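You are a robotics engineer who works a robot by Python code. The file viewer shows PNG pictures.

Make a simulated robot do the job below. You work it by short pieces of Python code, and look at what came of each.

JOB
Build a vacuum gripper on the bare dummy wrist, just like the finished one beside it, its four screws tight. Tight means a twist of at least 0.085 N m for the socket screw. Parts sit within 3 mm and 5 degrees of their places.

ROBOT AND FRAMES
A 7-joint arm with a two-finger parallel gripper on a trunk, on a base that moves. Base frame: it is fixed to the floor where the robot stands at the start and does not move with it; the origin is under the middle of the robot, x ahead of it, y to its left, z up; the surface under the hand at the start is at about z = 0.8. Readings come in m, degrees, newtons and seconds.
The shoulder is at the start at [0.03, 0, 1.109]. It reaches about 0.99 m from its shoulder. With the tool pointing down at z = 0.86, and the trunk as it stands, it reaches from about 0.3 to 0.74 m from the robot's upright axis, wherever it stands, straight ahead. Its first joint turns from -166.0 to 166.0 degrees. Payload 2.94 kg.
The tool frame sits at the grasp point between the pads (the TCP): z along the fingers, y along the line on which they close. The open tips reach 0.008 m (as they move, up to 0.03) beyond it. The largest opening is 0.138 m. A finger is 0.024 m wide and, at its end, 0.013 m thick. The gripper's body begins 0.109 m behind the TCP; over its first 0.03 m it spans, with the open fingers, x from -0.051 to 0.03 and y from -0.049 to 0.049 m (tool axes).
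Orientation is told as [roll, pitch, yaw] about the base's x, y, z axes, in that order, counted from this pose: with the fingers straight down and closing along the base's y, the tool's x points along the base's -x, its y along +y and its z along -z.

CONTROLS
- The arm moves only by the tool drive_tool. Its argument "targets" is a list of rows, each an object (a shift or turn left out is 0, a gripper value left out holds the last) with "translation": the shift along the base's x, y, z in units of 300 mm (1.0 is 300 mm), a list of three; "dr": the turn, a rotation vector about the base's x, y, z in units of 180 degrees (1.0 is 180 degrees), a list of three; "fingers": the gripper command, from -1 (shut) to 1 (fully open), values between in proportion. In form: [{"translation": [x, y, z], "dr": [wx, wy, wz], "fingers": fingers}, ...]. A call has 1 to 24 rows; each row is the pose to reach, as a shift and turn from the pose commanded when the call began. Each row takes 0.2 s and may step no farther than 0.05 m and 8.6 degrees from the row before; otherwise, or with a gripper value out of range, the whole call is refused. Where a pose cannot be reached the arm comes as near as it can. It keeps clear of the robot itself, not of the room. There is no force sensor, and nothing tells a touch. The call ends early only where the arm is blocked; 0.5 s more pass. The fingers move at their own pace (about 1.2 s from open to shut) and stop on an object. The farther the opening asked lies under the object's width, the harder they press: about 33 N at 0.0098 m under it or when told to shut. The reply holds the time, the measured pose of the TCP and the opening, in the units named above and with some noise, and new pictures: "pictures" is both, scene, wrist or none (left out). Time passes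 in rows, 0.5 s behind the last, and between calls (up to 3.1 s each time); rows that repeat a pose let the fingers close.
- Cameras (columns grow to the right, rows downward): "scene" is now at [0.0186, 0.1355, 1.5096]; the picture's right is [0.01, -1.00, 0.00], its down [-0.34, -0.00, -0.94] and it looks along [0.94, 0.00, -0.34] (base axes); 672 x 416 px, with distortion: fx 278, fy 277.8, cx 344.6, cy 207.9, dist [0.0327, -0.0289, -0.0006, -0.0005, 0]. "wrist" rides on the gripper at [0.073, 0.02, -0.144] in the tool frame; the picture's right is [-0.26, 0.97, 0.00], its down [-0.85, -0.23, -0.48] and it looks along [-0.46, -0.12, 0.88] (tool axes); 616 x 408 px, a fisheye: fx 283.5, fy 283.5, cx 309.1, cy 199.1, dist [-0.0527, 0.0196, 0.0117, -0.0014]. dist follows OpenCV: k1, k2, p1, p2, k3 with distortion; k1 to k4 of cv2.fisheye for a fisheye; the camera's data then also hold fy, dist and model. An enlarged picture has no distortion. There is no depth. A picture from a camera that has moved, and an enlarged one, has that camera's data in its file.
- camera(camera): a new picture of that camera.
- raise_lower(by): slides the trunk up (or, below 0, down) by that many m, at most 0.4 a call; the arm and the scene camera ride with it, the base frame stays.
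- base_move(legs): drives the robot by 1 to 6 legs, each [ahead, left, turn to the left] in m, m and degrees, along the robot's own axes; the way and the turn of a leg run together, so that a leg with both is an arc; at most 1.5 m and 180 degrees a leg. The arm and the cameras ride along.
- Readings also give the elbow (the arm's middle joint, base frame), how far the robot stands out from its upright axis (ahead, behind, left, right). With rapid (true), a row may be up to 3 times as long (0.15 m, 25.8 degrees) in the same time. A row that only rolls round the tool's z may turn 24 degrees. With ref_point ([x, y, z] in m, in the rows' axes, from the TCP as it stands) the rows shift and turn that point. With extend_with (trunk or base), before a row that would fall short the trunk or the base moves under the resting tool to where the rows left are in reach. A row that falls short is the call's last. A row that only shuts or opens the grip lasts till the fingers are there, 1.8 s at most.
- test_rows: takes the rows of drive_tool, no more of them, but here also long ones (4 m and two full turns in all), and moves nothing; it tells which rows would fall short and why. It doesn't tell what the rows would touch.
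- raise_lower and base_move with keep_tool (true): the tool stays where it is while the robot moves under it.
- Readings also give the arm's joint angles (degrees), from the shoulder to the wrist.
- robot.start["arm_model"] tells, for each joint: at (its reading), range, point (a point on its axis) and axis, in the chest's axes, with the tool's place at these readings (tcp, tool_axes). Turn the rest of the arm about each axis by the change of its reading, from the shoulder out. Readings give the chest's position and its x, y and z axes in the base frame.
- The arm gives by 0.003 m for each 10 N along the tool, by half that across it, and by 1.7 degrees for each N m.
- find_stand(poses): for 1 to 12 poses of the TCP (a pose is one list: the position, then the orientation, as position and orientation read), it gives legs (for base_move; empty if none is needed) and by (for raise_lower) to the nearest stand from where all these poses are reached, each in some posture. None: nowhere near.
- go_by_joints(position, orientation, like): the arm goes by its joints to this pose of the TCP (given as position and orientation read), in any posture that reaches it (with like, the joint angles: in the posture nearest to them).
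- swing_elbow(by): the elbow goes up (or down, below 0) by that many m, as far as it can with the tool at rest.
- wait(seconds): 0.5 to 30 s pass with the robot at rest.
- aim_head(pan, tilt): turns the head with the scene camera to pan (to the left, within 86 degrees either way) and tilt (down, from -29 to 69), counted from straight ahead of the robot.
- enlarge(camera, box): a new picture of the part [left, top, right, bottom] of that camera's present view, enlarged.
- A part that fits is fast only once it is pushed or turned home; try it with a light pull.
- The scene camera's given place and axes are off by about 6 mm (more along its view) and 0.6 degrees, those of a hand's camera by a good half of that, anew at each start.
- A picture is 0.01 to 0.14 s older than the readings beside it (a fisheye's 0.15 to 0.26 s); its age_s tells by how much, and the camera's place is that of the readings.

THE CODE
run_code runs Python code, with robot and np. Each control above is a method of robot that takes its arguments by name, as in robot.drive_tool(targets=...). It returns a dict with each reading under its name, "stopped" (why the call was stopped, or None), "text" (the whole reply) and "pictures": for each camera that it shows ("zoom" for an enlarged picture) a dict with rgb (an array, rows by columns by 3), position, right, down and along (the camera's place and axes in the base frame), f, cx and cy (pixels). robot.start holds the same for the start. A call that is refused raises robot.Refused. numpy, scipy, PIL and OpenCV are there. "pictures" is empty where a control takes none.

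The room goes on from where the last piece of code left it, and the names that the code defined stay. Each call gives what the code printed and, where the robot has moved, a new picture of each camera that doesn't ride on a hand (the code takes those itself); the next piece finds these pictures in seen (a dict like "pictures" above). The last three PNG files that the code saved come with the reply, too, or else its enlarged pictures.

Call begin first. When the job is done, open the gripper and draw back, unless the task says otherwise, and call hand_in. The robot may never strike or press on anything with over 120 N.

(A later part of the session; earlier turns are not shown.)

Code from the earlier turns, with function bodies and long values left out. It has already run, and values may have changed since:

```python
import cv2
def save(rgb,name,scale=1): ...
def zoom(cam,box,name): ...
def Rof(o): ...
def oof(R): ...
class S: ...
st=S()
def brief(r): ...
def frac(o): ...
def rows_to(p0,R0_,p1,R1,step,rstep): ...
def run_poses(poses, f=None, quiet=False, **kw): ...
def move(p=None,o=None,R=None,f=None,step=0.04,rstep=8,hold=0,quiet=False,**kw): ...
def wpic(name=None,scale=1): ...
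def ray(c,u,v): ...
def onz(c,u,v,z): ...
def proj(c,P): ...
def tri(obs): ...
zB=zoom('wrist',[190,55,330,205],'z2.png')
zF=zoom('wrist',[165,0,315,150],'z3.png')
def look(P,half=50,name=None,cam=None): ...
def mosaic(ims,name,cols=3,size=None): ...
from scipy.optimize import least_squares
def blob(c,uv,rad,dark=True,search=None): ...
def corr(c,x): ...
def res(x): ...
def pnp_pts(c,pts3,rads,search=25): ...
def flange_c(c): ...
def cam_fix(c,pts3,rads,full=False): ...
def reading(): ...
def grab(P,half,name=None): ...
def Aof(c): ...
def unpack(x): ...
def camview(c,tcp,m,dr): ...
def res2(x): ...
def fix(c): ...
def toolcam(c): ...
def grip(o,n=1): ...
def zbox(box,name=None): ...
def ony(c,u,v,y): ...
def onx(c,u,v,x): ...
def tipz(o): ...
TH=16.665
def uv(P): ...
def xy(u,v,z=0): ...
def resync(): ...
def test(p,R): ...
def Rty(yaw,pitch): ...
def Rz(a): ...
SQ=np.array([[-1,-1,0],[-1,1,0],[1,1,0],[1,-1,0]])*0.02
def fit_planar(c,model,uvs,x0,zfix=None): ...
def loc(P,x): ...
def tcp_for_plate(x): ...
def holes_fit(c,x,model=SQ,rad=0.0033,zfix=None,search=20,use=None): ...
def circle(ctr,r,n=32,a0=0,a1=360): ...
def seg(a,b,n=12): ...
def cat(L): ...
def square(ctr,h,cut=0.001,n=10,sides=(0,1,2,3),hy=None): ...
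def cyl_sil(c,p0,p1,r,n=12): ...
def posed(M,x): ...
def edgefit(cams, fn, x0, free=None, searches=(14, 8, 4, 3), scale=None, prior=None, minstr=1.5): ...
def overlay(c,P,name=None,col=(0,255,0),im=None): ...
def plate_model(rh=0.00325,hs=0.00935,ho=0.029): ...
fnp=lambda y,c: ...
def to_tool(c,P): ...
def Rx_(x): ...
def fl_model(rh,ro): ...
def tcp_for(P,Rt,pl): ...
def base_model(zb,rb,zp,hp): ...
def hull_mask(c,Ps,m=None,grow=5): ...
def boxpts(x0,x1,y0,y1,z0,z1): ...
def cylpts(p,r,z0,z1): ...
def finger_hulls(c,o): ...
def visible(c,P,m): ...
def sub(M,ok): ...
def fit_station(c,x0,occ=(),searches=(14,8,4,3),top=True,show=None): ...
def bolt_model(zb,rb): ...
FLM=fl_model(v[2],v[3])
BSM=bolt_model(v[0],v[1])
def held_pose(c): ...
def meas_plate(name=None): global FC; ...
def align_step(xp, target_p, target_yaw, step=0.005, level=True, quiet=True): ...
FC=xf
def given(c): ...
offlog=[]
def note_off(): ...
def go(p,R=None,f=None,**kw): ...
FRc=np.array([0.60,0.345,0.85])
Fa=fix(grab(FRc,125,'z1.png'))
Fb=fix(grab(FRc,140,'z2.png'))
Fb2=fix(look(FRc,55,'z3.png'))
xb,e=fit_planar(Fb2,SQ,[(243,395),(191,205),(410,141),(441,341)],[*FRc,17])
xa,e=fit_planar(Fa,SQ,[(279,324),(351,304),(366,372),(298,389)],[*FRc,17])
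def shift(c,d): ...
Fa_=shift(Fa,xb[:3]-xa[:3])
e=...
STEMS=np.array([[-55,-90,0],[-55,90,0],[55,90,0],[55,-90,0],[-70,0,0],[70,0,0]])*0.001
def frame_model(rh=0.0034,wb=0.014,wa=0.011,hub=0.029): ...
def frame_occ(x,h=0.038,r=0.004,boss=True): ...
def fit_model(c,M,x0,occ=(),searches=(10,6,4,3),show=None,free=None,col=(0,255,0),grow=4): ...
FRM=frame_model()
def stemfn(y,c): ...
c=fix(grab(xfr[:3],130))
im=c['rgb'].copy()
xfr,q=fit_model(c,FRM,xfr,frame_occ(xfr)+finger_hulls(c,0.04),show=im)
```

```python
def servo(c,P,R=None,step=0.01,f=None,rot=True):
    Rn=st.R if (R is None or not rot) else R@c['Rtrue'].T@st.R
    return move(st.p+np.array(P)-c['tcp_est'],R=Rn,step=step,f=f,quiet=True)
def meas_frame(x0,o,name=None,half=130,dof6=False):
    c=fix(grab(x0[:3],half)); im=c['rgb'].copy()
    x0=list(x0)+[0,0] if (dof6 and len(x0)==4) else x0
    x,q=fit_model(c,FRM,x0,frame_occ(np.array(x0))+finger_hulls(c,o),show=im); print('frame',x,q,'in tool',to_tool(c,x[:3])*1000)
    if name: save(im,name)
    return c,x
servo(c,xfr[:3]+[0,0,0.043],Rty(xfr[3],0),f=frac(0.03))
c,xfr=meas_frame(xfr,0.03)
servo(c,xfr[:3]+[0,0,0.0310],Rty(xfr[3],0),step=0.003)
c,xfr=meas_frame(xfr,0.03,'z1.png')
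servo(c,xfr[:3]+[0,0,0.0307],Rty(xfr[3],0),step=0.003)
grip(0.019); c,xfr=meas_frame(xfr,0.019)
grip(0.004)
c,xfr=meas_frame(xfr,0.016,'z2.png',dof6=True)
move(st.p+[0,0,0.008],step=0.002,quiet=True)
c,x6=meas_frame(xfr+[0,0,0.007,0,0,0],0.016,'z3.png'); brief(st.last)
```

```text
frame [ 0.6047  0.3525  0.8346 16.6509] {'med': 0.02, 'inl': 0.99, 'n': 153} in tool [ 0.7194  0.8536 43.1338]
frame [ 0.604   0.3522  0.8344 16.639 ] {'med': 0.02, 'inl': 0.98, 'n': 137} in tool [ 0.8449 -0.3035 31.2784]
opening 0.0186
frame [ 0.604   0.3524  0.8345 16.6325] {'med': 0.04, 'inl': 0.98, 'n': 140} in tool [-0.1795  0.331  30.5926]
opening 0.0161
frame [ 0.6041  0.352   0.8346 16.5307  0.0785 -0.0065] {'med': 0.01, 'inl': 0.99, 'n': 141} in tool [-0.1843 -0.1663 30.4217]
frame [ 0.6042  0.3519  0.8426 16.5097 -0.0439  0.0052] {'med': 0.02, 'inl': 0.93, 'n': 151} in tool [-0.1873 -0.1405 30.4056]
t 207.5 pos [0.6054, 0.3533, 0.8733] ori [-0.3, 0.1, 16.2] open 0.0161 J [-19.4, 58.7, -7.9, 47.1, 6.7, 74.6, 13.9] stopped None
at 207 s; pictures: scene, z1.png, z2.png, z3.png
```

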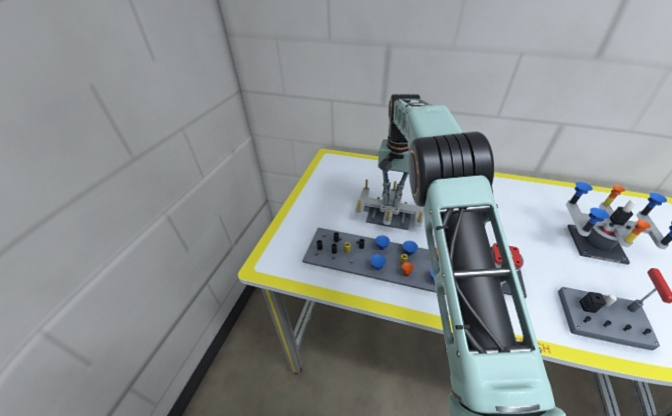

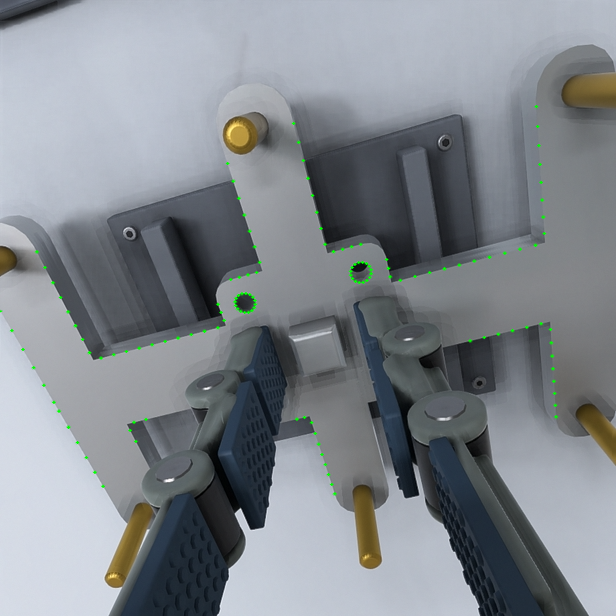

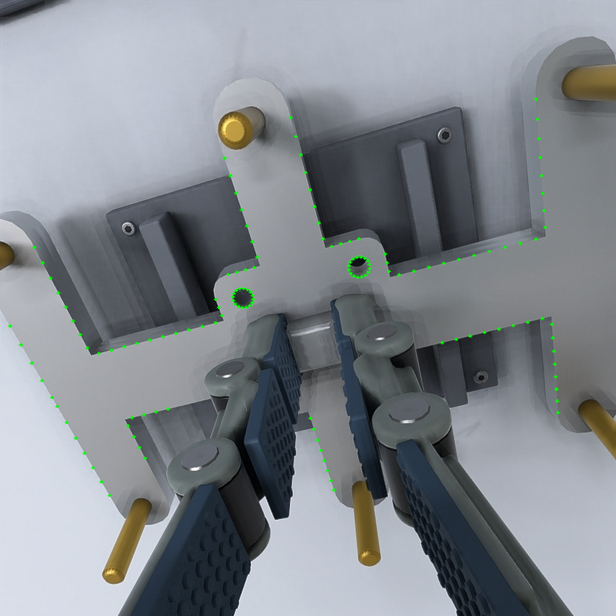

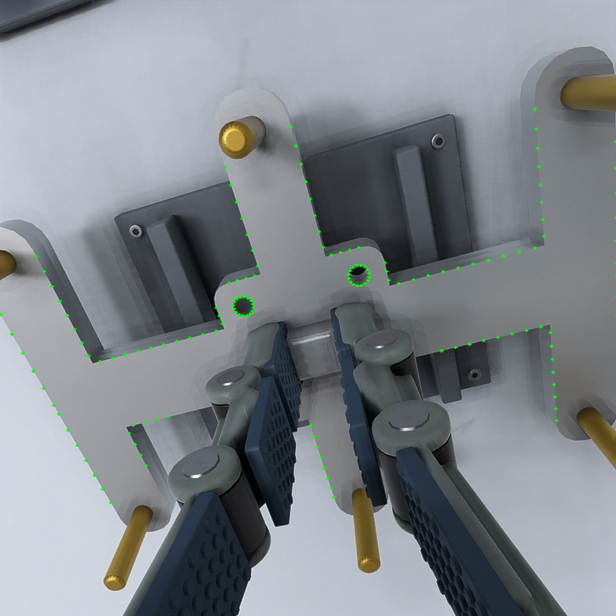

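```python
held=dict(p=to_tool(c,x6[:3]),R=c['Rtrue'].T@Rx_(x6))
move(st.p+[0,0,0.115],step=0.012,quiet=True); note_off()
go(FC[:3]+[0,0,0.12],step=0.018)
def station_occ_plate(x): return [x[:3]+boxpts(-.029,.029,-.029,.029,0,.0145)@Rz(x[3]).T]
def frame_body(x,t=0.012):
    R=Rx_(x); B_=[boxpts(-.029,.029,-.029,.029,-t,0),boxpts(-.014,.014,-.09,.09,-t,0),boxpts(-.081,.081,-.011,.011,-t,0),boxpts(-.066,.066,.079,.101,-t,0),boxpts(-.066,.066,-.101,-.079,-t,0)]
    return [x[:3]+b@R.T for b in B_]
PMo=cat([circle(p+[0,0,0.01],0.0034,20) for p in SQ]+[square([0,0,0.01],0.029,0.008)])
def meas_frame_station(name=None):
    global FC
    c=fix(grab(st.p+st.R@held['p']-[0,0,0.02],130)); im=c['rgb'].copy()
    fh=finger_hulls(c,0.016); x=held_pose(c)
    x,q=fit_model(c,FRM,x,frame_occ(x)+fh,show=im,col=(255,255,0),searches=(8,4,3))
    held['p']=to_tool(c,x[:3]); held['R']=c['Rtrue'].T@Rx_(x)
    occ=fh+frame_occ(x)+frame_body(x)
    m=hull_mask(c,occ,grow=3); L=[sub(PMo,visible(c,posed(PMo,FC)[0],m))]
    m=hull_mask(c,station_occ_plate(FC),m,grow=3); L.append(sub(FLM,visible(c,posed(FLM,FC)[0],m)))
    m=hull_mask(c,[cylpts(FC,0.04,FC[2]-0.008,FC[2]),cylpts(FC,0.033,FC[2]-0.06,FC[2])],m); L.append(sub(BSM,visible(c,posed(BSM,FC)[0],m)))
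    M=cat(L); xf,q2=edgefit(c,lambda y,c:posed(M,y),FC,searches=(8,4,3)); overlay(c,posed(M,xf)[0],im=im)
    if name: save(im,name)
    print('frame',x,q,'\nflange',xf,q2,len(M[0]),'\n d(mm)',(x[:3]-xf[:3])*1000,'dyaw',x[3]-xf[3]); FC=xf
    return x,xf
x,xf=meas_frame_station('z1.png')
```

```text
t 215.3 pos [0.5472, 0.0201, 0.9881] ori [-0.2, -0.1, 16.3] open 0.0161 J [3.8, 23.2, -12.3, 90.4, 5.0, 66.8, -16.7] stopped None
frame [ 0.547   0.0197  0.9585 16.5446 -0.016  -0.1487] {'med': 0.02, 'inl': 0.96, 'n': 156} 
flange [ 0.5471  0.0215  0.8692 16.8174] {'med': 0.44, 'inl': 0.99} 83 
 d(mm) [-0.0925 -1.8327 89.3133] dyaw -0.2727279483376073
at 216 s; pictures: scene, z1.png
```

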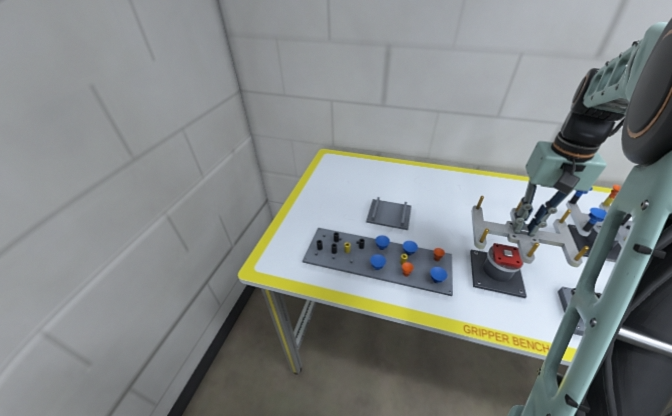

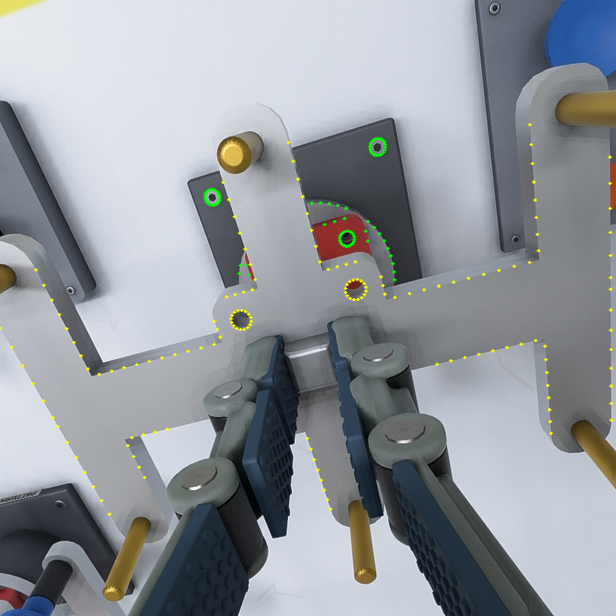

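```python
align_step(x,xf[:3]+[0,0,0.045],TH+0.05,step=0.01)
x,xf=meas_frame_station('z1.png')
align_step(x,xf[:3]+[0,0,0.031],TH+0.05,step=0.004)
x,xf=meas_frame_station('z2.png')
```

```text
frame [ 0.5471  0.0216  0.9142 16.5123 -0.0038 -0.0787] {'med': 0.01, 'inl': 0.98, 'n': 155} 
flange [ 0.5474  0.0206  0.8693 16.7681] {'med': 0.26, 'inl': 0.89} 54 
 d(mm) [-0.268   0.9824 44.8702] dyaw -0.2558922048203911
frame [ 0.5474  0.0206  0.9004 17.029   0.0307 -0.0414] {'med': 0.01, 'inl': 0.98, 'n': 156} 
flange [ 0.5475  0.0209  0.8681 16.8079] {'med': 0.24, 'inl': 0.91} 53 
 d(mm) [-0.0569 -0.3222 32.3152] dyaw 0.2210554887691174
at 219 s; pictures: scene, z1.png, z2.png
```

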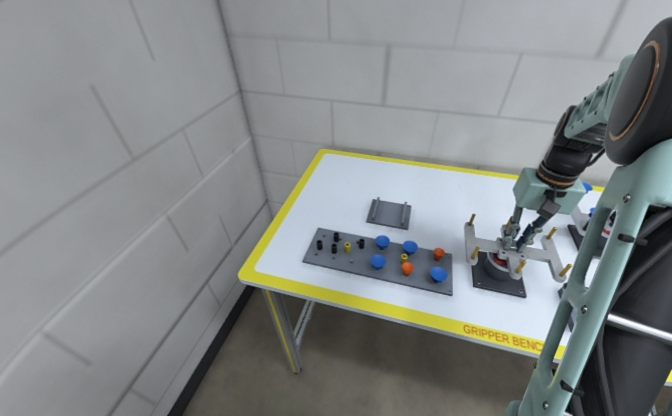

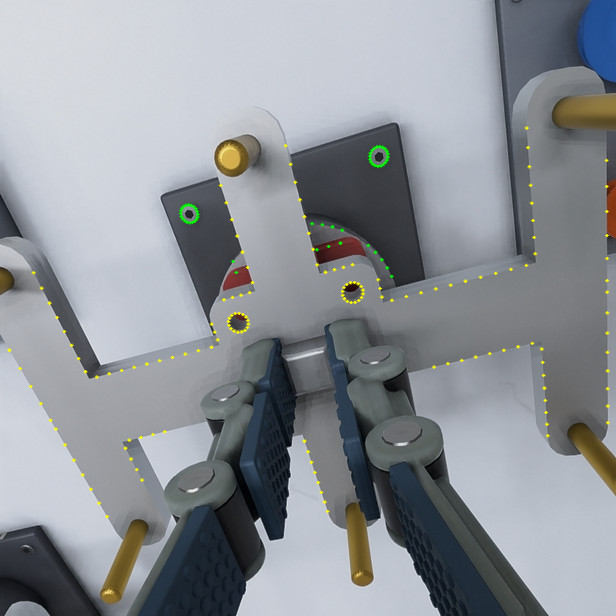

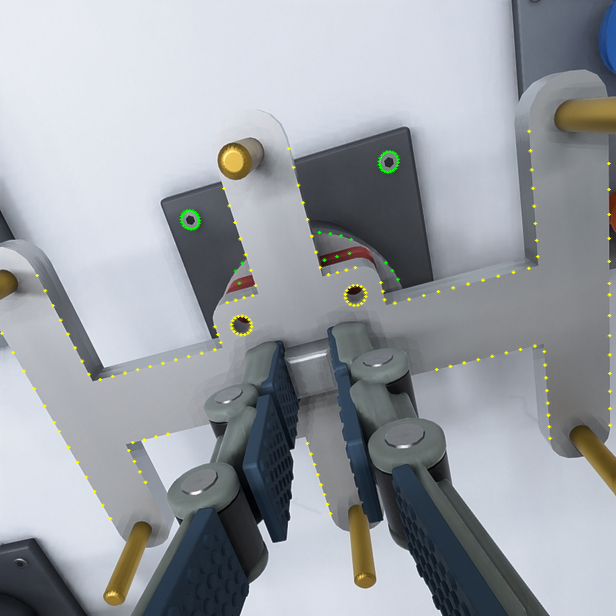

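```python
align_step(x,xf[:3]+[0,0,0.026],TH+0.1,step=0.002)
x,xf=meas_frame_station()
for k in range(4):
    h0=x[2]-xf[2]
    move(st.p+[0,0,-0.002],step=0.001,quiet=True)
    x,xf=meas_frame_station('z1.png')
    if x[2]-xf[2]>h0-0.0008 or max(abs(x[4:]))>1: break
```

```text
frame [ 0.5475  0.021   0.8941 16.4686  0.0452 -0.0085] {'med': 0.01, 'inl': 0.97, 'n': 156} 
flange [ 0.5473  0.0217  0.8684 16.7436] {'med': 0.23, 'inl': 0.98} 49 
 d(mm) [ 0.17   -0.7018 25.6482] dyaw -0.2749244834991309
frame [ 0.5475  0.0211  0.8921 16.6778  0.2287 -0.1674] {'med': 0.01, 'inl': 0.96, 'n': 156} 
flange [ 0.5477  0.0215  0.8675 16.7635] {'med': 0.22, 'inl': 0.96} 50 
 d(mm) [-0.2302 -0.4259 24.567 ] dyaw -0.08568779140278693
frame [ 0.5474  0.0211  0.8901 16.6906  0.3187  0.0365] {'med': 0.01, 'inl': 0.97, 'n': 156} 
flange [ 0.5475  0.0214  0.8669 16.7307] {'med': 0.22, 'inl': 0.96} 49 
 d(mm) [-0.1194 -0.328  23.16  ] dyaw -0.04002559414115936
frame [ 0.5475  0.021   0.8881 16.5544  0.0127 -0.0072] {'med': 0.01, 'inl': 0.99, 'n': 156} 
flange [ 0.5476  0.0212  0.8659 16.6454] {'med': 0.21, 'inl': 0.96} 49 
 d(mm) [-0.1285 -0.2193 22.1891] dyaw -0.09096187326671057
frame [ 0.5475  0.021   0.8861 16.5531 -0.023  -0.033 ] {'med': 0.01, 'inl': 0.97, 'n': 156} 
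flange [ 0.5476  0.0212  0.8638 16.6642] {'med': 0.23, 'inl': 0.94} 49 
 d(mm) [-0.1371 -0.2229 22.2554] dyaw -0.11112423420490458
at 225 s; pictures: scene, z1.png
```

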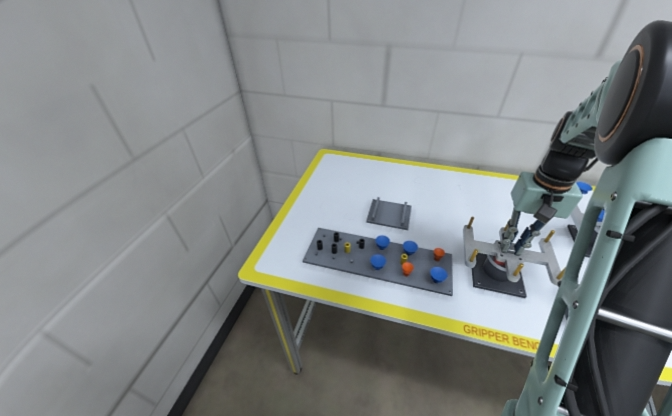

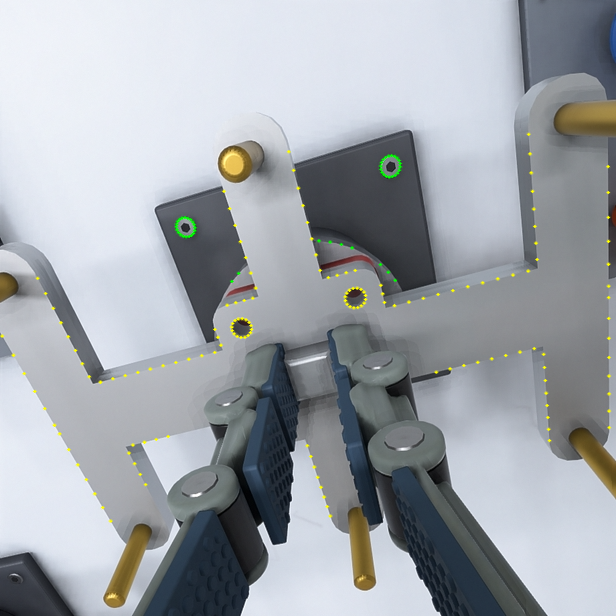

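```python
FC[2]+=0.005
move(st.p+[0,0,0.0045],step=0.002,quiet=True)
grip(0.035)
move(st.p+[0,0,0.09],step=0.015,quiet=True); note_off()
go(FC[:3]+xy(-0.03,0.02,0.11),Rty(TH+30,-32),f=frac(0.07))
z=grab(FC[:3]+[0,0,0.01],50,'z1.png'); w=wpic('w.png',1.5)
```

```text
opening 0.0346
t 231.5 pos [0.5126, 0.0299, 0.9812] ori [0.1, -31.7, 46.3] open 0.0694 J [20.6, 7.6, -6.1, 120.6, 42.9, 41.4, -86.6] stopped None
at 232 s; pictures: scene, z1.png, w.png
```

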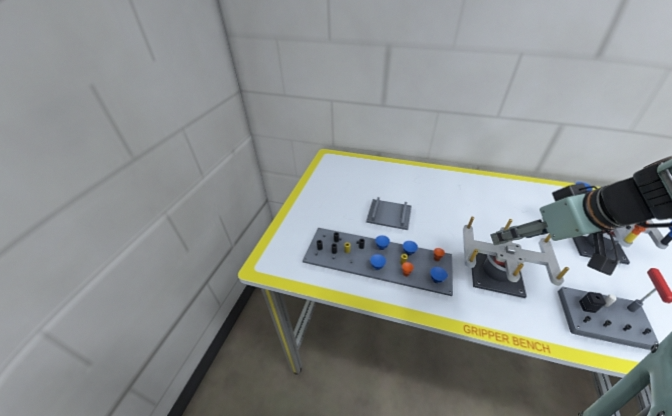

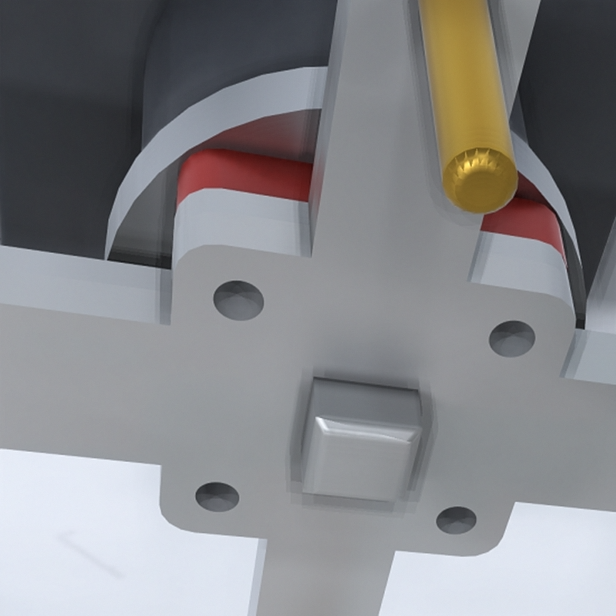

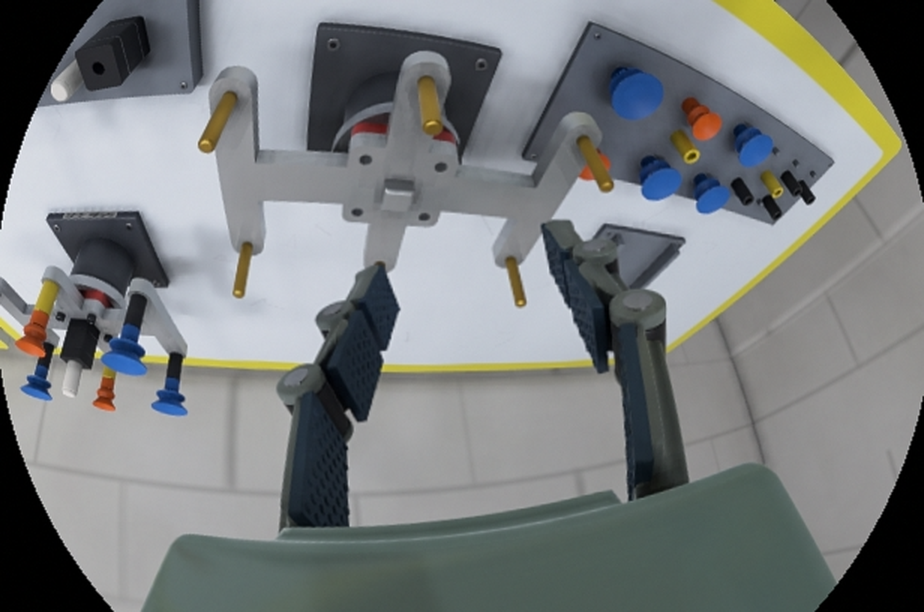

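```python
gB,gF=given(zB),given(zF)
RK={}
for n,a,d in [('s0',(388,186),(408,77)),('s1',(314,239),(321,157)),('s2',(243,288),(243,225)),('s3',(175,335),(173,289)),('block',(403,301),(444,255)),('sil',(350,384),(389,346)),('holder',(255,443),(293,411)),('hA',(153,432),(200,457)),('hB',(272,567),(344,572)),('boltA',(401,121),None),('boltB',(128,317),(107,258)),('boltC',(520,314),(563,243))]:
    if d: P,e=tri([(gB,*a),(gF,*d)]); RK[n]=P; print(n,P,uv(P),e)
go([0.52,0.0,1.06],Rty(TH,0))
go([0.52,-0.19,1.03],Rty(TH+15,0))
Ra=fix(grab([0.57,-0.24,0.84],110,'z1.png'))
go([0.50,-0.22,0.99],Rty(TH,-30))
Rb=fix(grab([0.57,-0.24,0.86],120,'z2.png')); w=wpic('w.png',1.5)
```

```text
s0 [ 0.5024 -0.1634  0.839 ] [ 0.4344 -0.3006  0.839 ] [2.36, 2.36]
s1 [ 0.5146 -0.2017  0.837 ] [ 0.4351 -0.3408  0.837 ] [2.18, 2.18]
s2 [ 0.5262 -0.2403  0.8343] [ 0.4352 -0.3812  0.8343] [2.22, 2.22]
s3 [ 0.5375 -0.2781  0.8355] [ 0.4352 -0.4206  0.8355] [2.15, 2.15]
block [ 0.5451 -0.1685  0.8647] [ 0.4739 -0.3178  0.8647] [1.89, 1.89]
sil [ 0.5755 -0.2044  0.853 ] [ 0.4927 -0.3609  0.853 ] [2.29, 2.29]
holder [ 0.5919 -0.258   0.8474] [ 0.493  -0.4169  0.8474] [2.54, 2.54]
hA [ 0.5592 -0.2705  0.9158] [ 0.4582 -0.4196  0.9158] [2.05, 2.05]
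hB [ 0.6259 -0.2481  0.9175] [ 0.5285 -0.4172  0.9175] [1.09, 1.09]
boltB [ 0.5265 -0.3026  0.8179] [ 0.4176 -0.4409  0.8179] [2.5, 2.5]
boltC [ 0.5704 -0.1247  0.8291] [ 0.5107 -0.2831  0.8291] [1.61, 1.61]
t 234.1 pos [0.518, -0.0003, 1.0618] ori [0.1, 0.1, 16.2] open 0.0694 J [6.9, 15.8, -10.7, 88.7, 3.0, 75.9, -17.5] stopped None
t 236.0 pos [0.5181, -0.1905, 1.0332] ori [0.1, 0.2, 31.6] open 0.0694 J [26.7, 22.2, -14.4, 84.7, 5.4, 74.0, -56.5] stopped None
t 238.4 pos [0.4984, -0.2211, 0.9908] ori [0.2, -30.0, 16.5] open 0.0694 J [42.6, 11.4, -12.8, 113.1, 39.6, 44.6, -80.6] stopped None
at 239 s; pictures: scene, z1.png, z2.png, w.png
```

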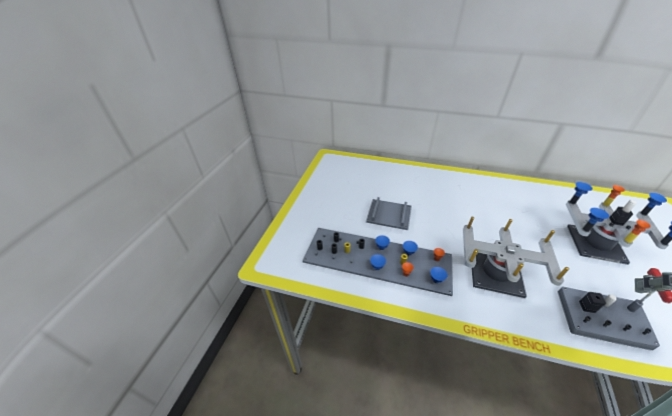

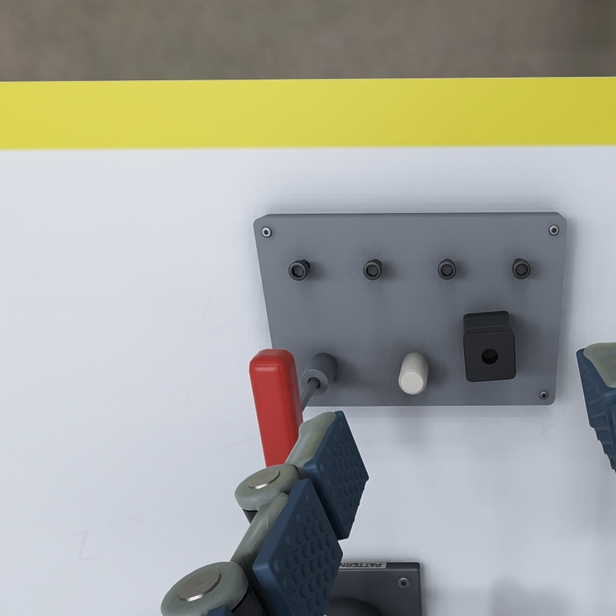

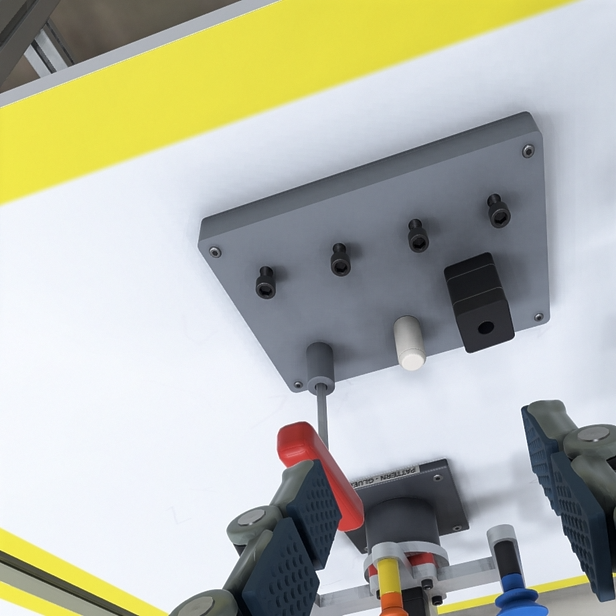

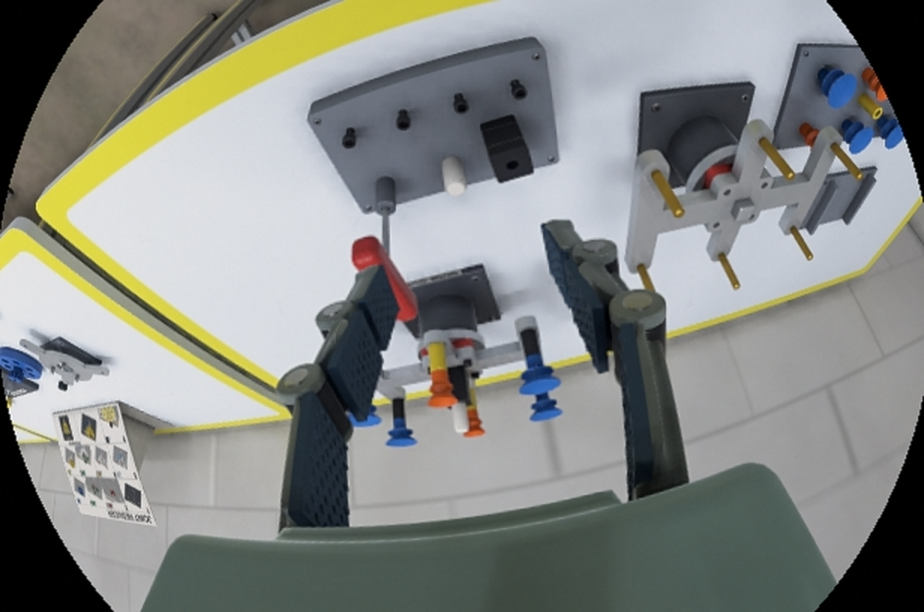

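```python
for n,a,d in [('s0',(521,269),(500,214)),('s1',(447,270),(419,239)),('s2',(372,270),(341,263)),('s3',(298,271),(266,287)),('block',(490,356),(486,328)),('sil',(412,380),(413,362)),('holder',(313,383),(320,385)),('boltA',(554,230),(528,151)),('boltB',(266,232),(215,252)),('boltC',(544,395),(539,317))]:
    P,e=tri([(Ra,*a),(Rb,*d)]); RK[n]=P; print(n,P,uv(P),e)
Rb1=fix(look(RK['s1'],25)); Rb2=fix(look(RK['holder']+[0,0,0.03],50)); Rb3=fix(look((RK['block']+RK['sil'])/2-[0,0,.01],45)); Rb4=fix(look(RK['s2'],25))
mosaic([Rb1,Rb4,Rb2,Rb3],'m.png',2)
```

```text
s0 [ 0.5006 -0.1643  0.832 ] [ 0.4325 -0.301   0.832 ] [0.71, 0.71]
s1 [ 0.5126 -0.2022  0.8308] [ 0.4331 -0.3407  0.8308] [0.57, 0.57]
s2 [ 0.524  -0.2408  0.8308] [ 0.4329 -0.3809  0.8308] [0.66, 0.66]
s3 [ 0.5358 -0.2791  0.8307] [ 0.4332 -0.4211  0.8307] [0.43, 0.43]
block [ 0.5425 -0.1701  0.8613] [ 0.471  -0.3185  0.8613] [0.29, 0.29]
sil [ 0.57   -0.2056  0.8534] [ 0.4871 -0.3604  0.8534] [0.41, 0.41]
holder [ 0.5901 -0.2583  0.8464] [ 0.4912 -0.4167  0.8464] [0.33, 0.33]
boltA [ 0.4782 -0.1526  0.8209] [ 0.4144 -0.2834  0.8209] [0.42, 0.42]
boltB [ 0.5232 -0.3014  0.8193] [ 0.4148 -0.4388  0.8193] [0.26, 0.26]
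boltC [ 0.569  -0.1255  0.8218] [ 0.5091 -0.2834  0.8218] [0.46, 0.46]
at 239 s; pictures: m.png
```

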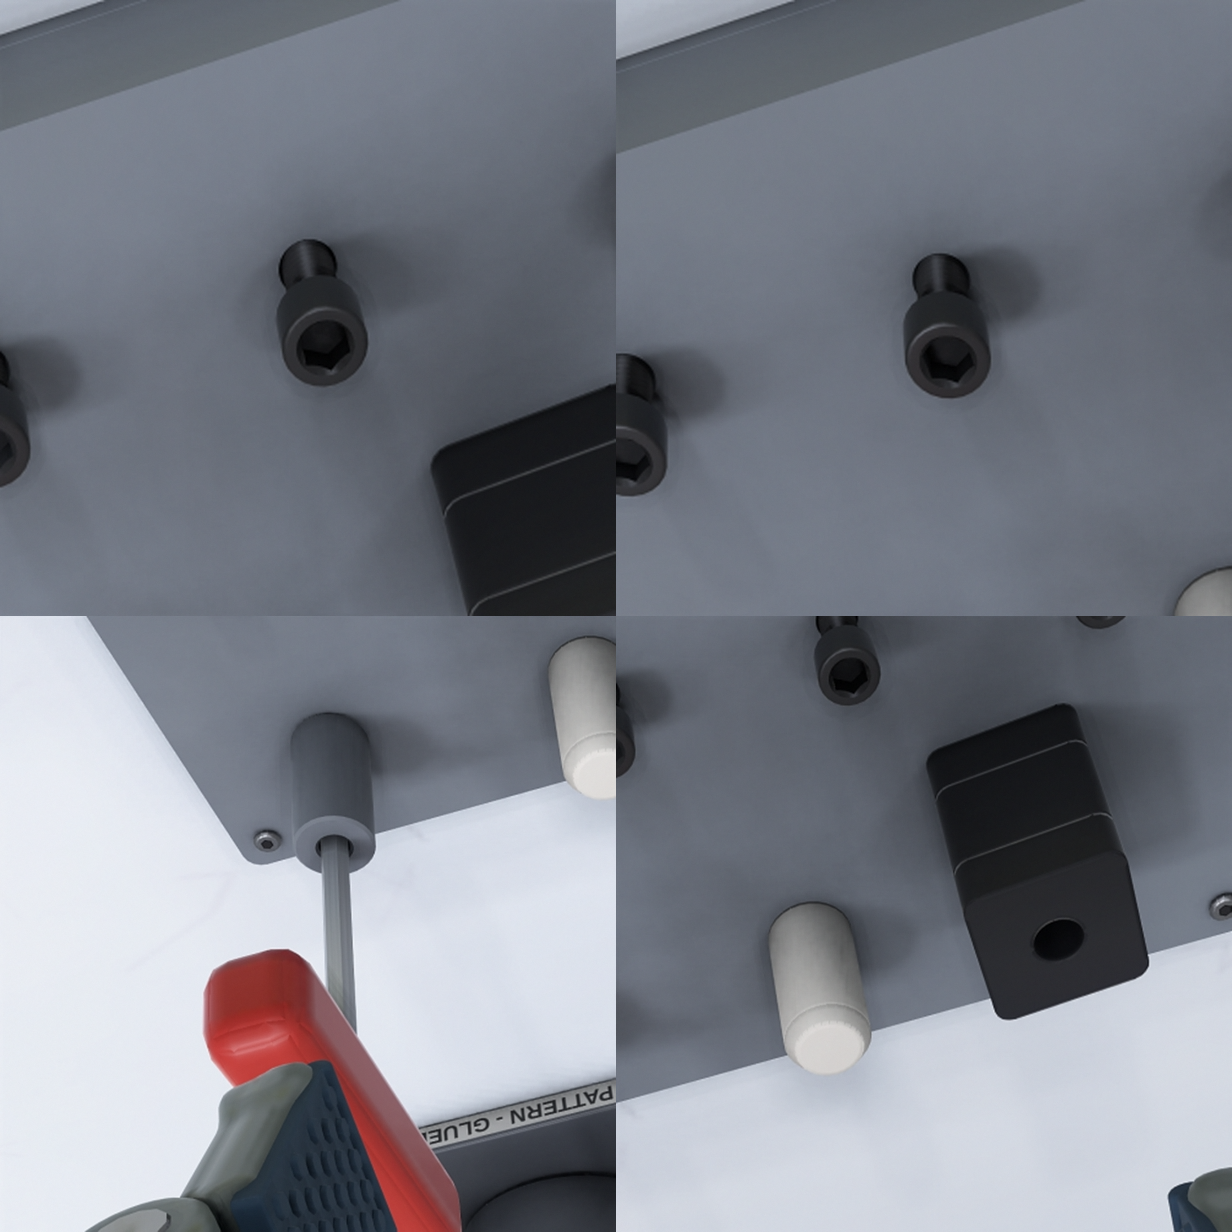

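```python
def rev_pts(prof,n=72):
    t=np.linspace(0,2*np.pi,n,endpoint=False)
    return np.concatenate([np.stack([r*np.cos(t),r*np.sin(t),np.full(n,z)],1) for r,z in prof])
def rcyl(r,z0,z1,e0=0,e1=0):
    pr=[]
    for a in np.radians([0,30,60,90]):
        pr+=[(r-e0+e0*np.sin(a),z0+e0-e0*np.cos(a)),(r-e1+e1*np.sin(a),z1-e1+e1*np.cos(a))]
    return pr
def hull_sil(c,x,pieces,spacing=5,occ=(),grow=3):
    # pieces: list of (N,3) point clouds in the part frame (each convex); returns the outline of their union
    x=np.array(x,float); R=Rx_(x); L=[]
    W=[x[:3]+p@R.T for p in pieces]
    for k,p in enumerate(pieces):
        q=proj(c,W[k]); idx=cv2.convexHull(q.astype(np.float32),returnPoints=False)[:,0]
        idx=np.append(idx,idx[0]); d=np.linalg.norm(np.diff(q[idx],axis=0),axis=1); s=np.concatenate([[0],np.cumsum(d)])
        ss=np.arange(0,s[-1],spacing); ip=lambda u: np.stack([np.interp(u%s[-1],s,p[idx,j]) for j in range(3)],1)
        P=ip(ss); T=ip(ss+1)-ip(ss-1); T/=np.linalg.norm(T,axis=1)[:,None]+1e-12
        m=hull_mask(c,[w for j,w in enumerate(W) if j!=k]+list(occ),grow=grow)
        L.append(sub((P,T),visible(c,x[:3]+P@R.T,m)))
    return cat(L)
def fit_sil(cams,pieces,x0,free=(0,1),occ=None,extra=None,searches=(14,8,4,3),show=None,col=(0,255,0),keep=None,prior=None,grow=3):
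    single=isinstance(cams,dict); cams=[cams] if single else cams; x=np.array(x0,float)
    for ss in (searches,(4,3)):
        Ms={}
        for c in cams:
            oc=occ(c) if callable(occ) else (occ or [])
            M=hull_sil(c,x,pieces,occ=oc,grow=grow)
            if keep is not None: M=sub(M,keep(M[0]))
            if extra is not None: M=cat([M,sub(extra,visible(c,posed(extra,x)[0],hull_mask(c,oc,grow=grow)))])
            Ms[id(c)]=M
        x,q=edgefit(cams,lambda y,c:posed(Ms[id(c)],y),x,free=free,searches=ss,prior=prior)
    q['n']=sum(len(m[0]) for m in Ms.values())
    if show is not None: overlay(cams[-1],posed(Ms[id(cams[-1])],x)[0],im=show,col=col)
    return x,q
HEAD=rev_pts(rcyl(0.005,-0.006,0,0.0005,0.0006))
def shank(L): return rev_pts([(0.003,-0.006),(0.003,-0.006-L+0.0006),(0.0024,-0.006-L)])
im=Rb1['rgb'].copy()
x0=np.array([*onz(Rb1,325,343,0.833),0]); 
xs,q=fit_sil(Rb1,[HEAD,shank(0.02)],x0,keep=lambda P:P[:,2]>-0.0061,show=im); print(xs,q)
overlay(Rb1,np.array([xs[:3]+[0,0,-d] for d in (0.006,0.010,0.012,0.014,0.016)]),im=im,col=(255,0,0)); save(im,'z1.png')
for zz in (0.818,0.82,0.822): print(zz,(onz(Rb1,307,264,zz)-xs[:3])*1000)
go([0.50,-0.20,0.99],Rty(TH,0),f=frac(0.03))
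go(RK['s0']+[0,0,0.075],Rty(TH,0))
c=fix(grab(RK['s0'],110,'z2.png')); Rc=c
```

```text
[ 0.5133 -0.2019  0.833   0.    ] {'med': 0.48, 'inl': 0.75, 'n': 51}
0.818 [ -0.932   -0.1692 -15.    ]
0.82 [ -2.0782  -0.4727 -13.    ]
0.822 [ -3.2245  -0.7762 -11.    ]
t 240.6 pos [0.4989, -0.2017, 0.9914] ori [0.2, 0.2, 16.4] open 0.0296 J [26.8, 22.0, -16.4, 92.2, 6.7, 67.0, -44.3] stopped None
t 242.1 pos [0.5017, -0.1638, 0.9073] ori [0.1, 0.0, 16.4] open 0.0296 J [23.9, 25.8, -14.5, 101.5, 7.9, 54.0, -41.4] stopped None
at 243 s; pictures: scene, z1.png, z2.png
```

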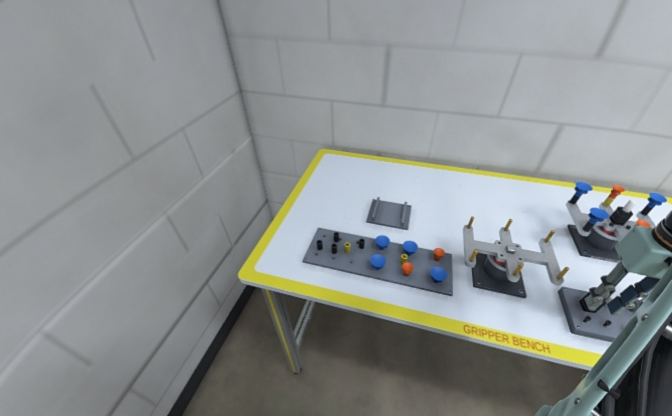

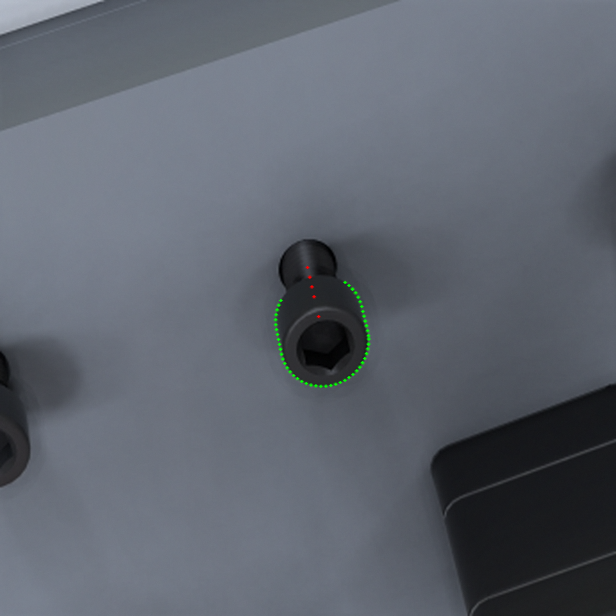

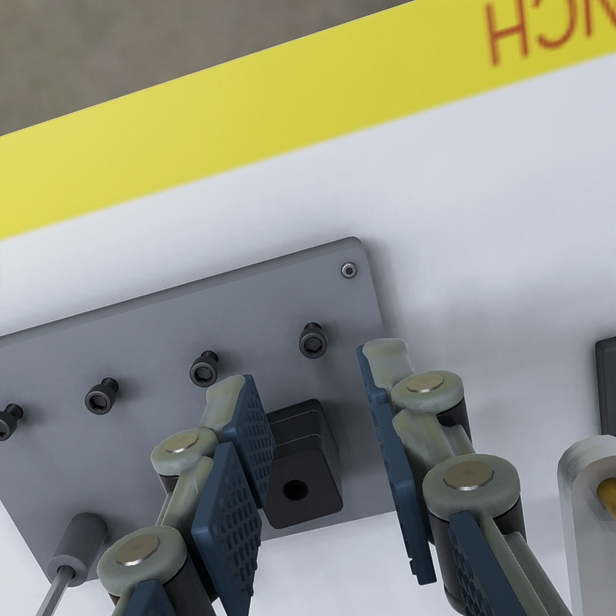

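```python
def head_obs(c,P,o=None,searches=(12,6,4,3)):
    occ=finger_hulls(c,o) if o else []
    x,q=fit_sil(c,[HEAD,shank(0.011)],[*P,0],keep=lambda P:P[:,2]>-0.0061,occ=occ,searches=searches); return proj(c,x[:3])[0],q
def bolt_obs(c,P,rad=0.0013,search=12):
    uv_=proj(c,P)[0]
    if min(uv_)<12 or max(uv_)>604: return None
    b=blob(c,uv_,rad*c['f']/((P-c['position'])@c['along']),search=search); return None if b is None else b[0]
def bundle(cams,obs,P0,sig=0.0006,px=0.4):
    names=list(P0); n=len(cams)
    def f(x):
        Pp=dict(zip(names,x[3*n:].reshape(-1,3))); e=x[:3*n].reshape(-1,3)
        return np.concatenate([(proj(shift(cams[i],e[i]),Pp[k])[0]-u)/px for i,k,u in obs]+[e.ravel()/sig])
    s=least_squares(f,np.concatenate([np.zeros(3*n)]+[P0[k] for k in names]),x_scale=0.001,loss='soft_l1',f_scale=2)
    return dict(zip(names,s.x[3*n:].reshape(-1,3))),s.x[:3*n].reshape(-1,3),np.sqrt((s.fun[:2*len(obs)]**2).mean())*px
cams=[Ra,Rb,Rc]; ob=[]; ims=[c['rgb'].copy() for c in cams]
P0={k:RK[k].copy() for k in ['s0','s1','s2','s3','boltA','boltB','boltC']}
for k in ['s0','s1','s2','s3']: P0[k]+=xy(0.0012,0,0.003)
for i,c in enumerate(cams):
    for k in P0:
        if k[0]=='s':
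            if i==2 and k=='s3': continue
            u,q=head_obs(c,P0[k],0.03 if i==2 else None)
        else:
            if i==2 and k!='boltA': continue
            u=bolt_obs(c,P0[k],search=7)
        if u is not None: ob.append((i,k,u)); cv2.circle(ims[i],tuple(int(round(a)) for a in u),2,(0,255,0),-1)
RKP,ee,rms=bundle(cams,ob,P0); print(rms,ee*1000)
for k in RKP: print(k,RKP[k],uv(RKP[k]))
mosaic(ims,'m.png',3)
```

```text
0.7940769234799266 [[-1.3699 -0.027   0.615 ]
 [ 0.6538  0.1929 -0.1089]
 [ 0.3416 -0.165  -0.4716]]
s0 [ 0.4993 -0.1652  0.8348] [ 0.431  -0.3015  0.8348]
s1 [ 0.5128 -0.2025  0.8312] [ 0.4332 -0.3411  0.8312]
s2 [ 0.52   -0.2401  0.8404] [ 0.4293 -0.3791  0.8404]
s3 [ 0.5306 -0.2773  0.8412] [ 0.4288 -0.4178  0.8412]
boltA [ 0.4763 -0.1538  0.8258] [ 0.4122 -0.2839  0.8258]
boltB [ 0.5207 -0.3003  0.825 ] [ 0.4127 -0.437   0.825 ]
boltC [ 0.5666 -0.1269  0.8262] [ 0.5064 -0.2841  0.8262]
at 243 s; pictures: m.png
```

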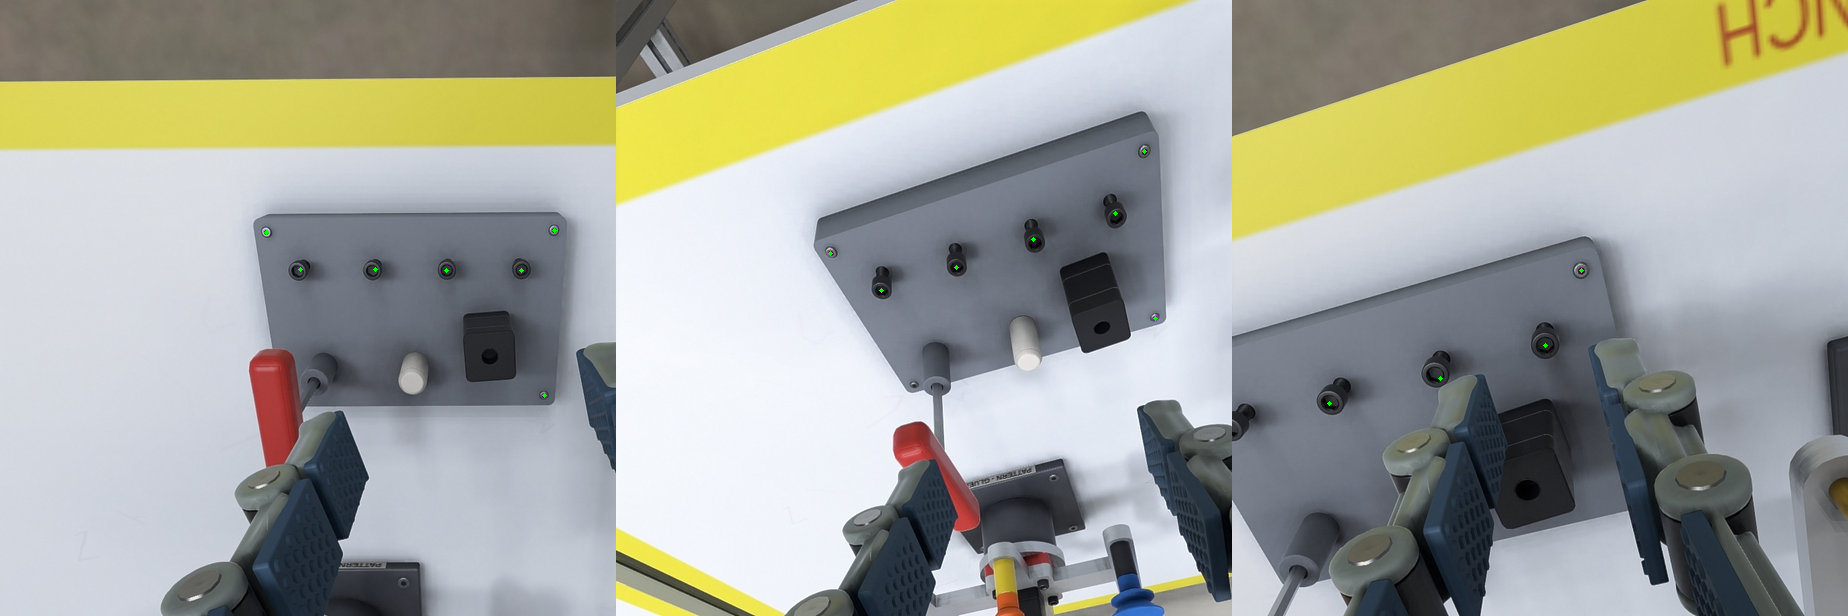

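```python
S0=np.array([0.5010,-0.1645,0.835]); vs=[]
for dy in (-80,0,80,0):
    go(S0+[0,0,0.085],Rty(TH+dy,0),f=frac(0.05))
    vs.append(fix(grab(S0+xy(-0.005,0.003),45)))
ob=[];ims=[c['rgb'].copy() for c in vs]; P0=dict(s0=S0,boltA=RK['boltA']+xy(0.001,0))
for i,c in enumerate(vs):
    u,q=head_obs(c,S0,0.05,searches=(18,10,5,3)); ob.append((i,'s0',u)); print(q)
    u2=bolt_obs(c,P0['boltA'],search=14); ob.append((i,'boltA',u2))
    for a in (u,u2): cv2.circle(ims[i],tuple(int(round(b)) for b in a),2,(0,255,0),-1)
RKP,ee,rms=bundle(vs,ob,P0); print(rms,ee*1000,RKP)
mosaic(ims,'m.png',2)
```

```text
t 245.6 pos [0.5004, -0.1654, 0.9213] ori [0.1, 0.2, -63.7] open 0.0496 J [9.9, 27.1, -33.0, 100.8, 17.4, 57.3, 30.9] stopped None
t 248.9 pos [0.5008, -0.1648, 0.9208] ori [0.1, 0.3, 16.4] open 0.0496 J [22.9, 24.6, -15.7, 100.7, 7.7, 55.9, -41.3] stopped None
t 252.4 pos [0.4996, -0.1657, 0.9215] ori [0.2, 0.4, 96.5] open 0.0496 J [35.7, 23.8, 0.6, 100.8, -0.6, 55.3, -114.5] stopped None
t 255.7 pos [0.4994, -0.1653, 0.921] ori [-0.1, 0.1, 16.7] open 0.0496 J [23.7, 24.5, -14.6, 100.8, 7.1, 55.7, -41.0] stopped None
{'med': 0.75, 'inl': 0.59, 'n': 41}
{'med': 0.51, 'inl': 0.66, 'n': 41}
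{'med': 0.74, 'inl': 0.67, 'n': 42}
{'med': 0.6, 'inl': 0.78, 'n': 41}
0.20437756217043146 [[-0.1603 -0.3013  0.6258]
 [-0.1428  0.0675  0.0832]
 [ 0.3893 -0.0945 -0.5287]
 [-0.0698  0.331  -0.1554]] {'s0': array([ 0.4999, -0.1644,  0.8345]), 'boltA': array([ 0.4775, -0.1524,  0.8204])}
at 256 s; pictures: scene, m.png
```

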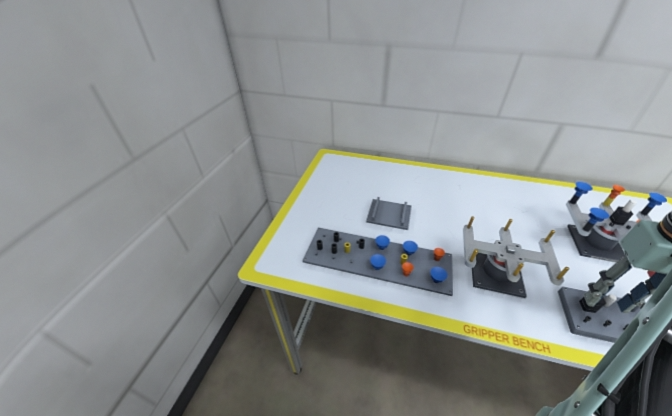

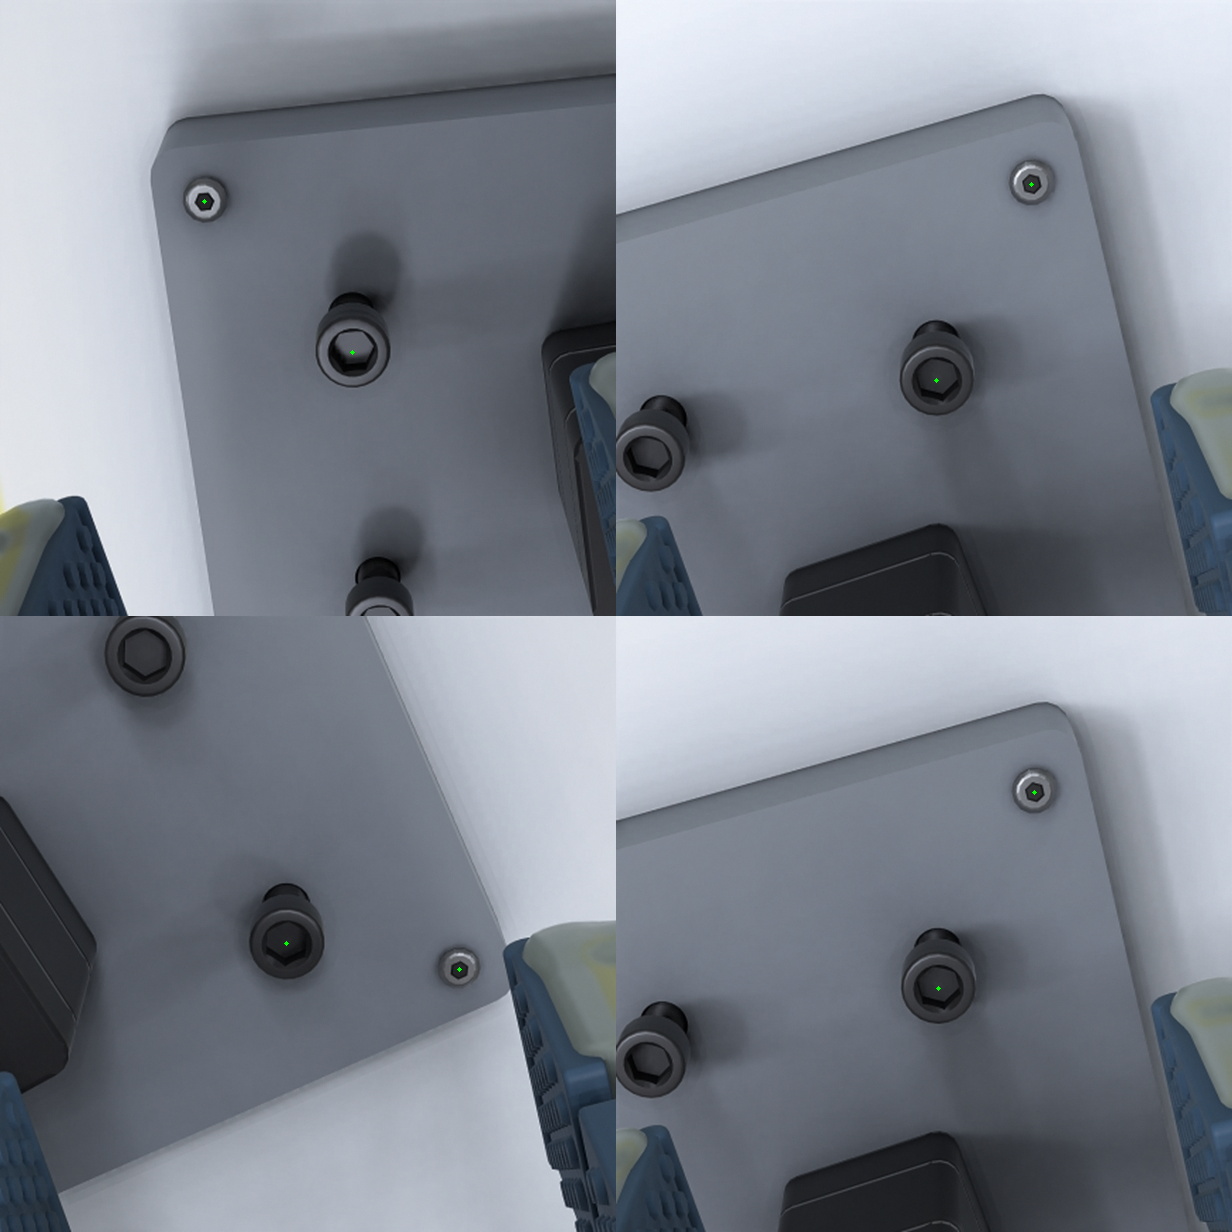

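```python
HEAD=rev_pts(rcyl(0.00493,-0.006,0,0.0005,0.0006))
ZS=0.8345
def meas_screw_rack(P,o,name=None,searches=(20,10,5,3)):
    c=fix(grab(P,45)); im=c['rgb'].copy()
    x,q=fit_sil(c,[HEAD,shank(0.011)],[*P,0],keep=lambda P:P[:,2]>-0.0061,occ=finger_hulls(c,o),searches=searches,show=im)
    print('screw',x[:3],q,'in tool',to_tool(c,x[:3])*1000)
    if name: save(im,name)
    return c,x[:3],im
S0=RKP['s0'].copy()
go(S0+[0,0,0.042]-st.off,Rty(TH,0),f=frac(0.022),step=0.015)
c,S0,i1=meas_screw_rack(S0,0.022)
servo(c,S0+[0,0,0.0225],Rty(TH,0),step=0.005)
c,S0,i2=meas_screw_rack(S0,0.022)
servo(c,S0+[0,0,0.0225],Rty(TH,0),step=0.005)
grip(0.014)
c,S0,i3=meas_screw_rack(S0,0.014,searches=(10,5,3))
mosaic([i1,i2,i3],'m.png',3)
```

```text
t 257.7 pos [0.5012, -0.1633, 0.8766] ori [-0.1, 0.1, 16.8] open 0.0219 J [24.2, 28.1, -13.8, 103.4, 8.3, 49.6, -41.8] stopped None
screw [ 0.4997 -0.1651  0.8345] {'med': 0.46, 'inl': 0.76, 'n': 51} in tool [ 0.3399 -0.6017 42.1229]
screw [ 0.4996 -0.1642  0.8345] {'med': 0.27, 'inl': 0.89, 'n': 56} in tool [-0.2898  0.9737 22.4972]
opening 0.0135
screw [ 0.5002 -0.1641  0.8345] {'med': 0.52, 'inl': 0.84, 'n': 37} in tool [-0.5276 -0.241  22.5016]
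at 262 s; pictures: scene, m.png
```

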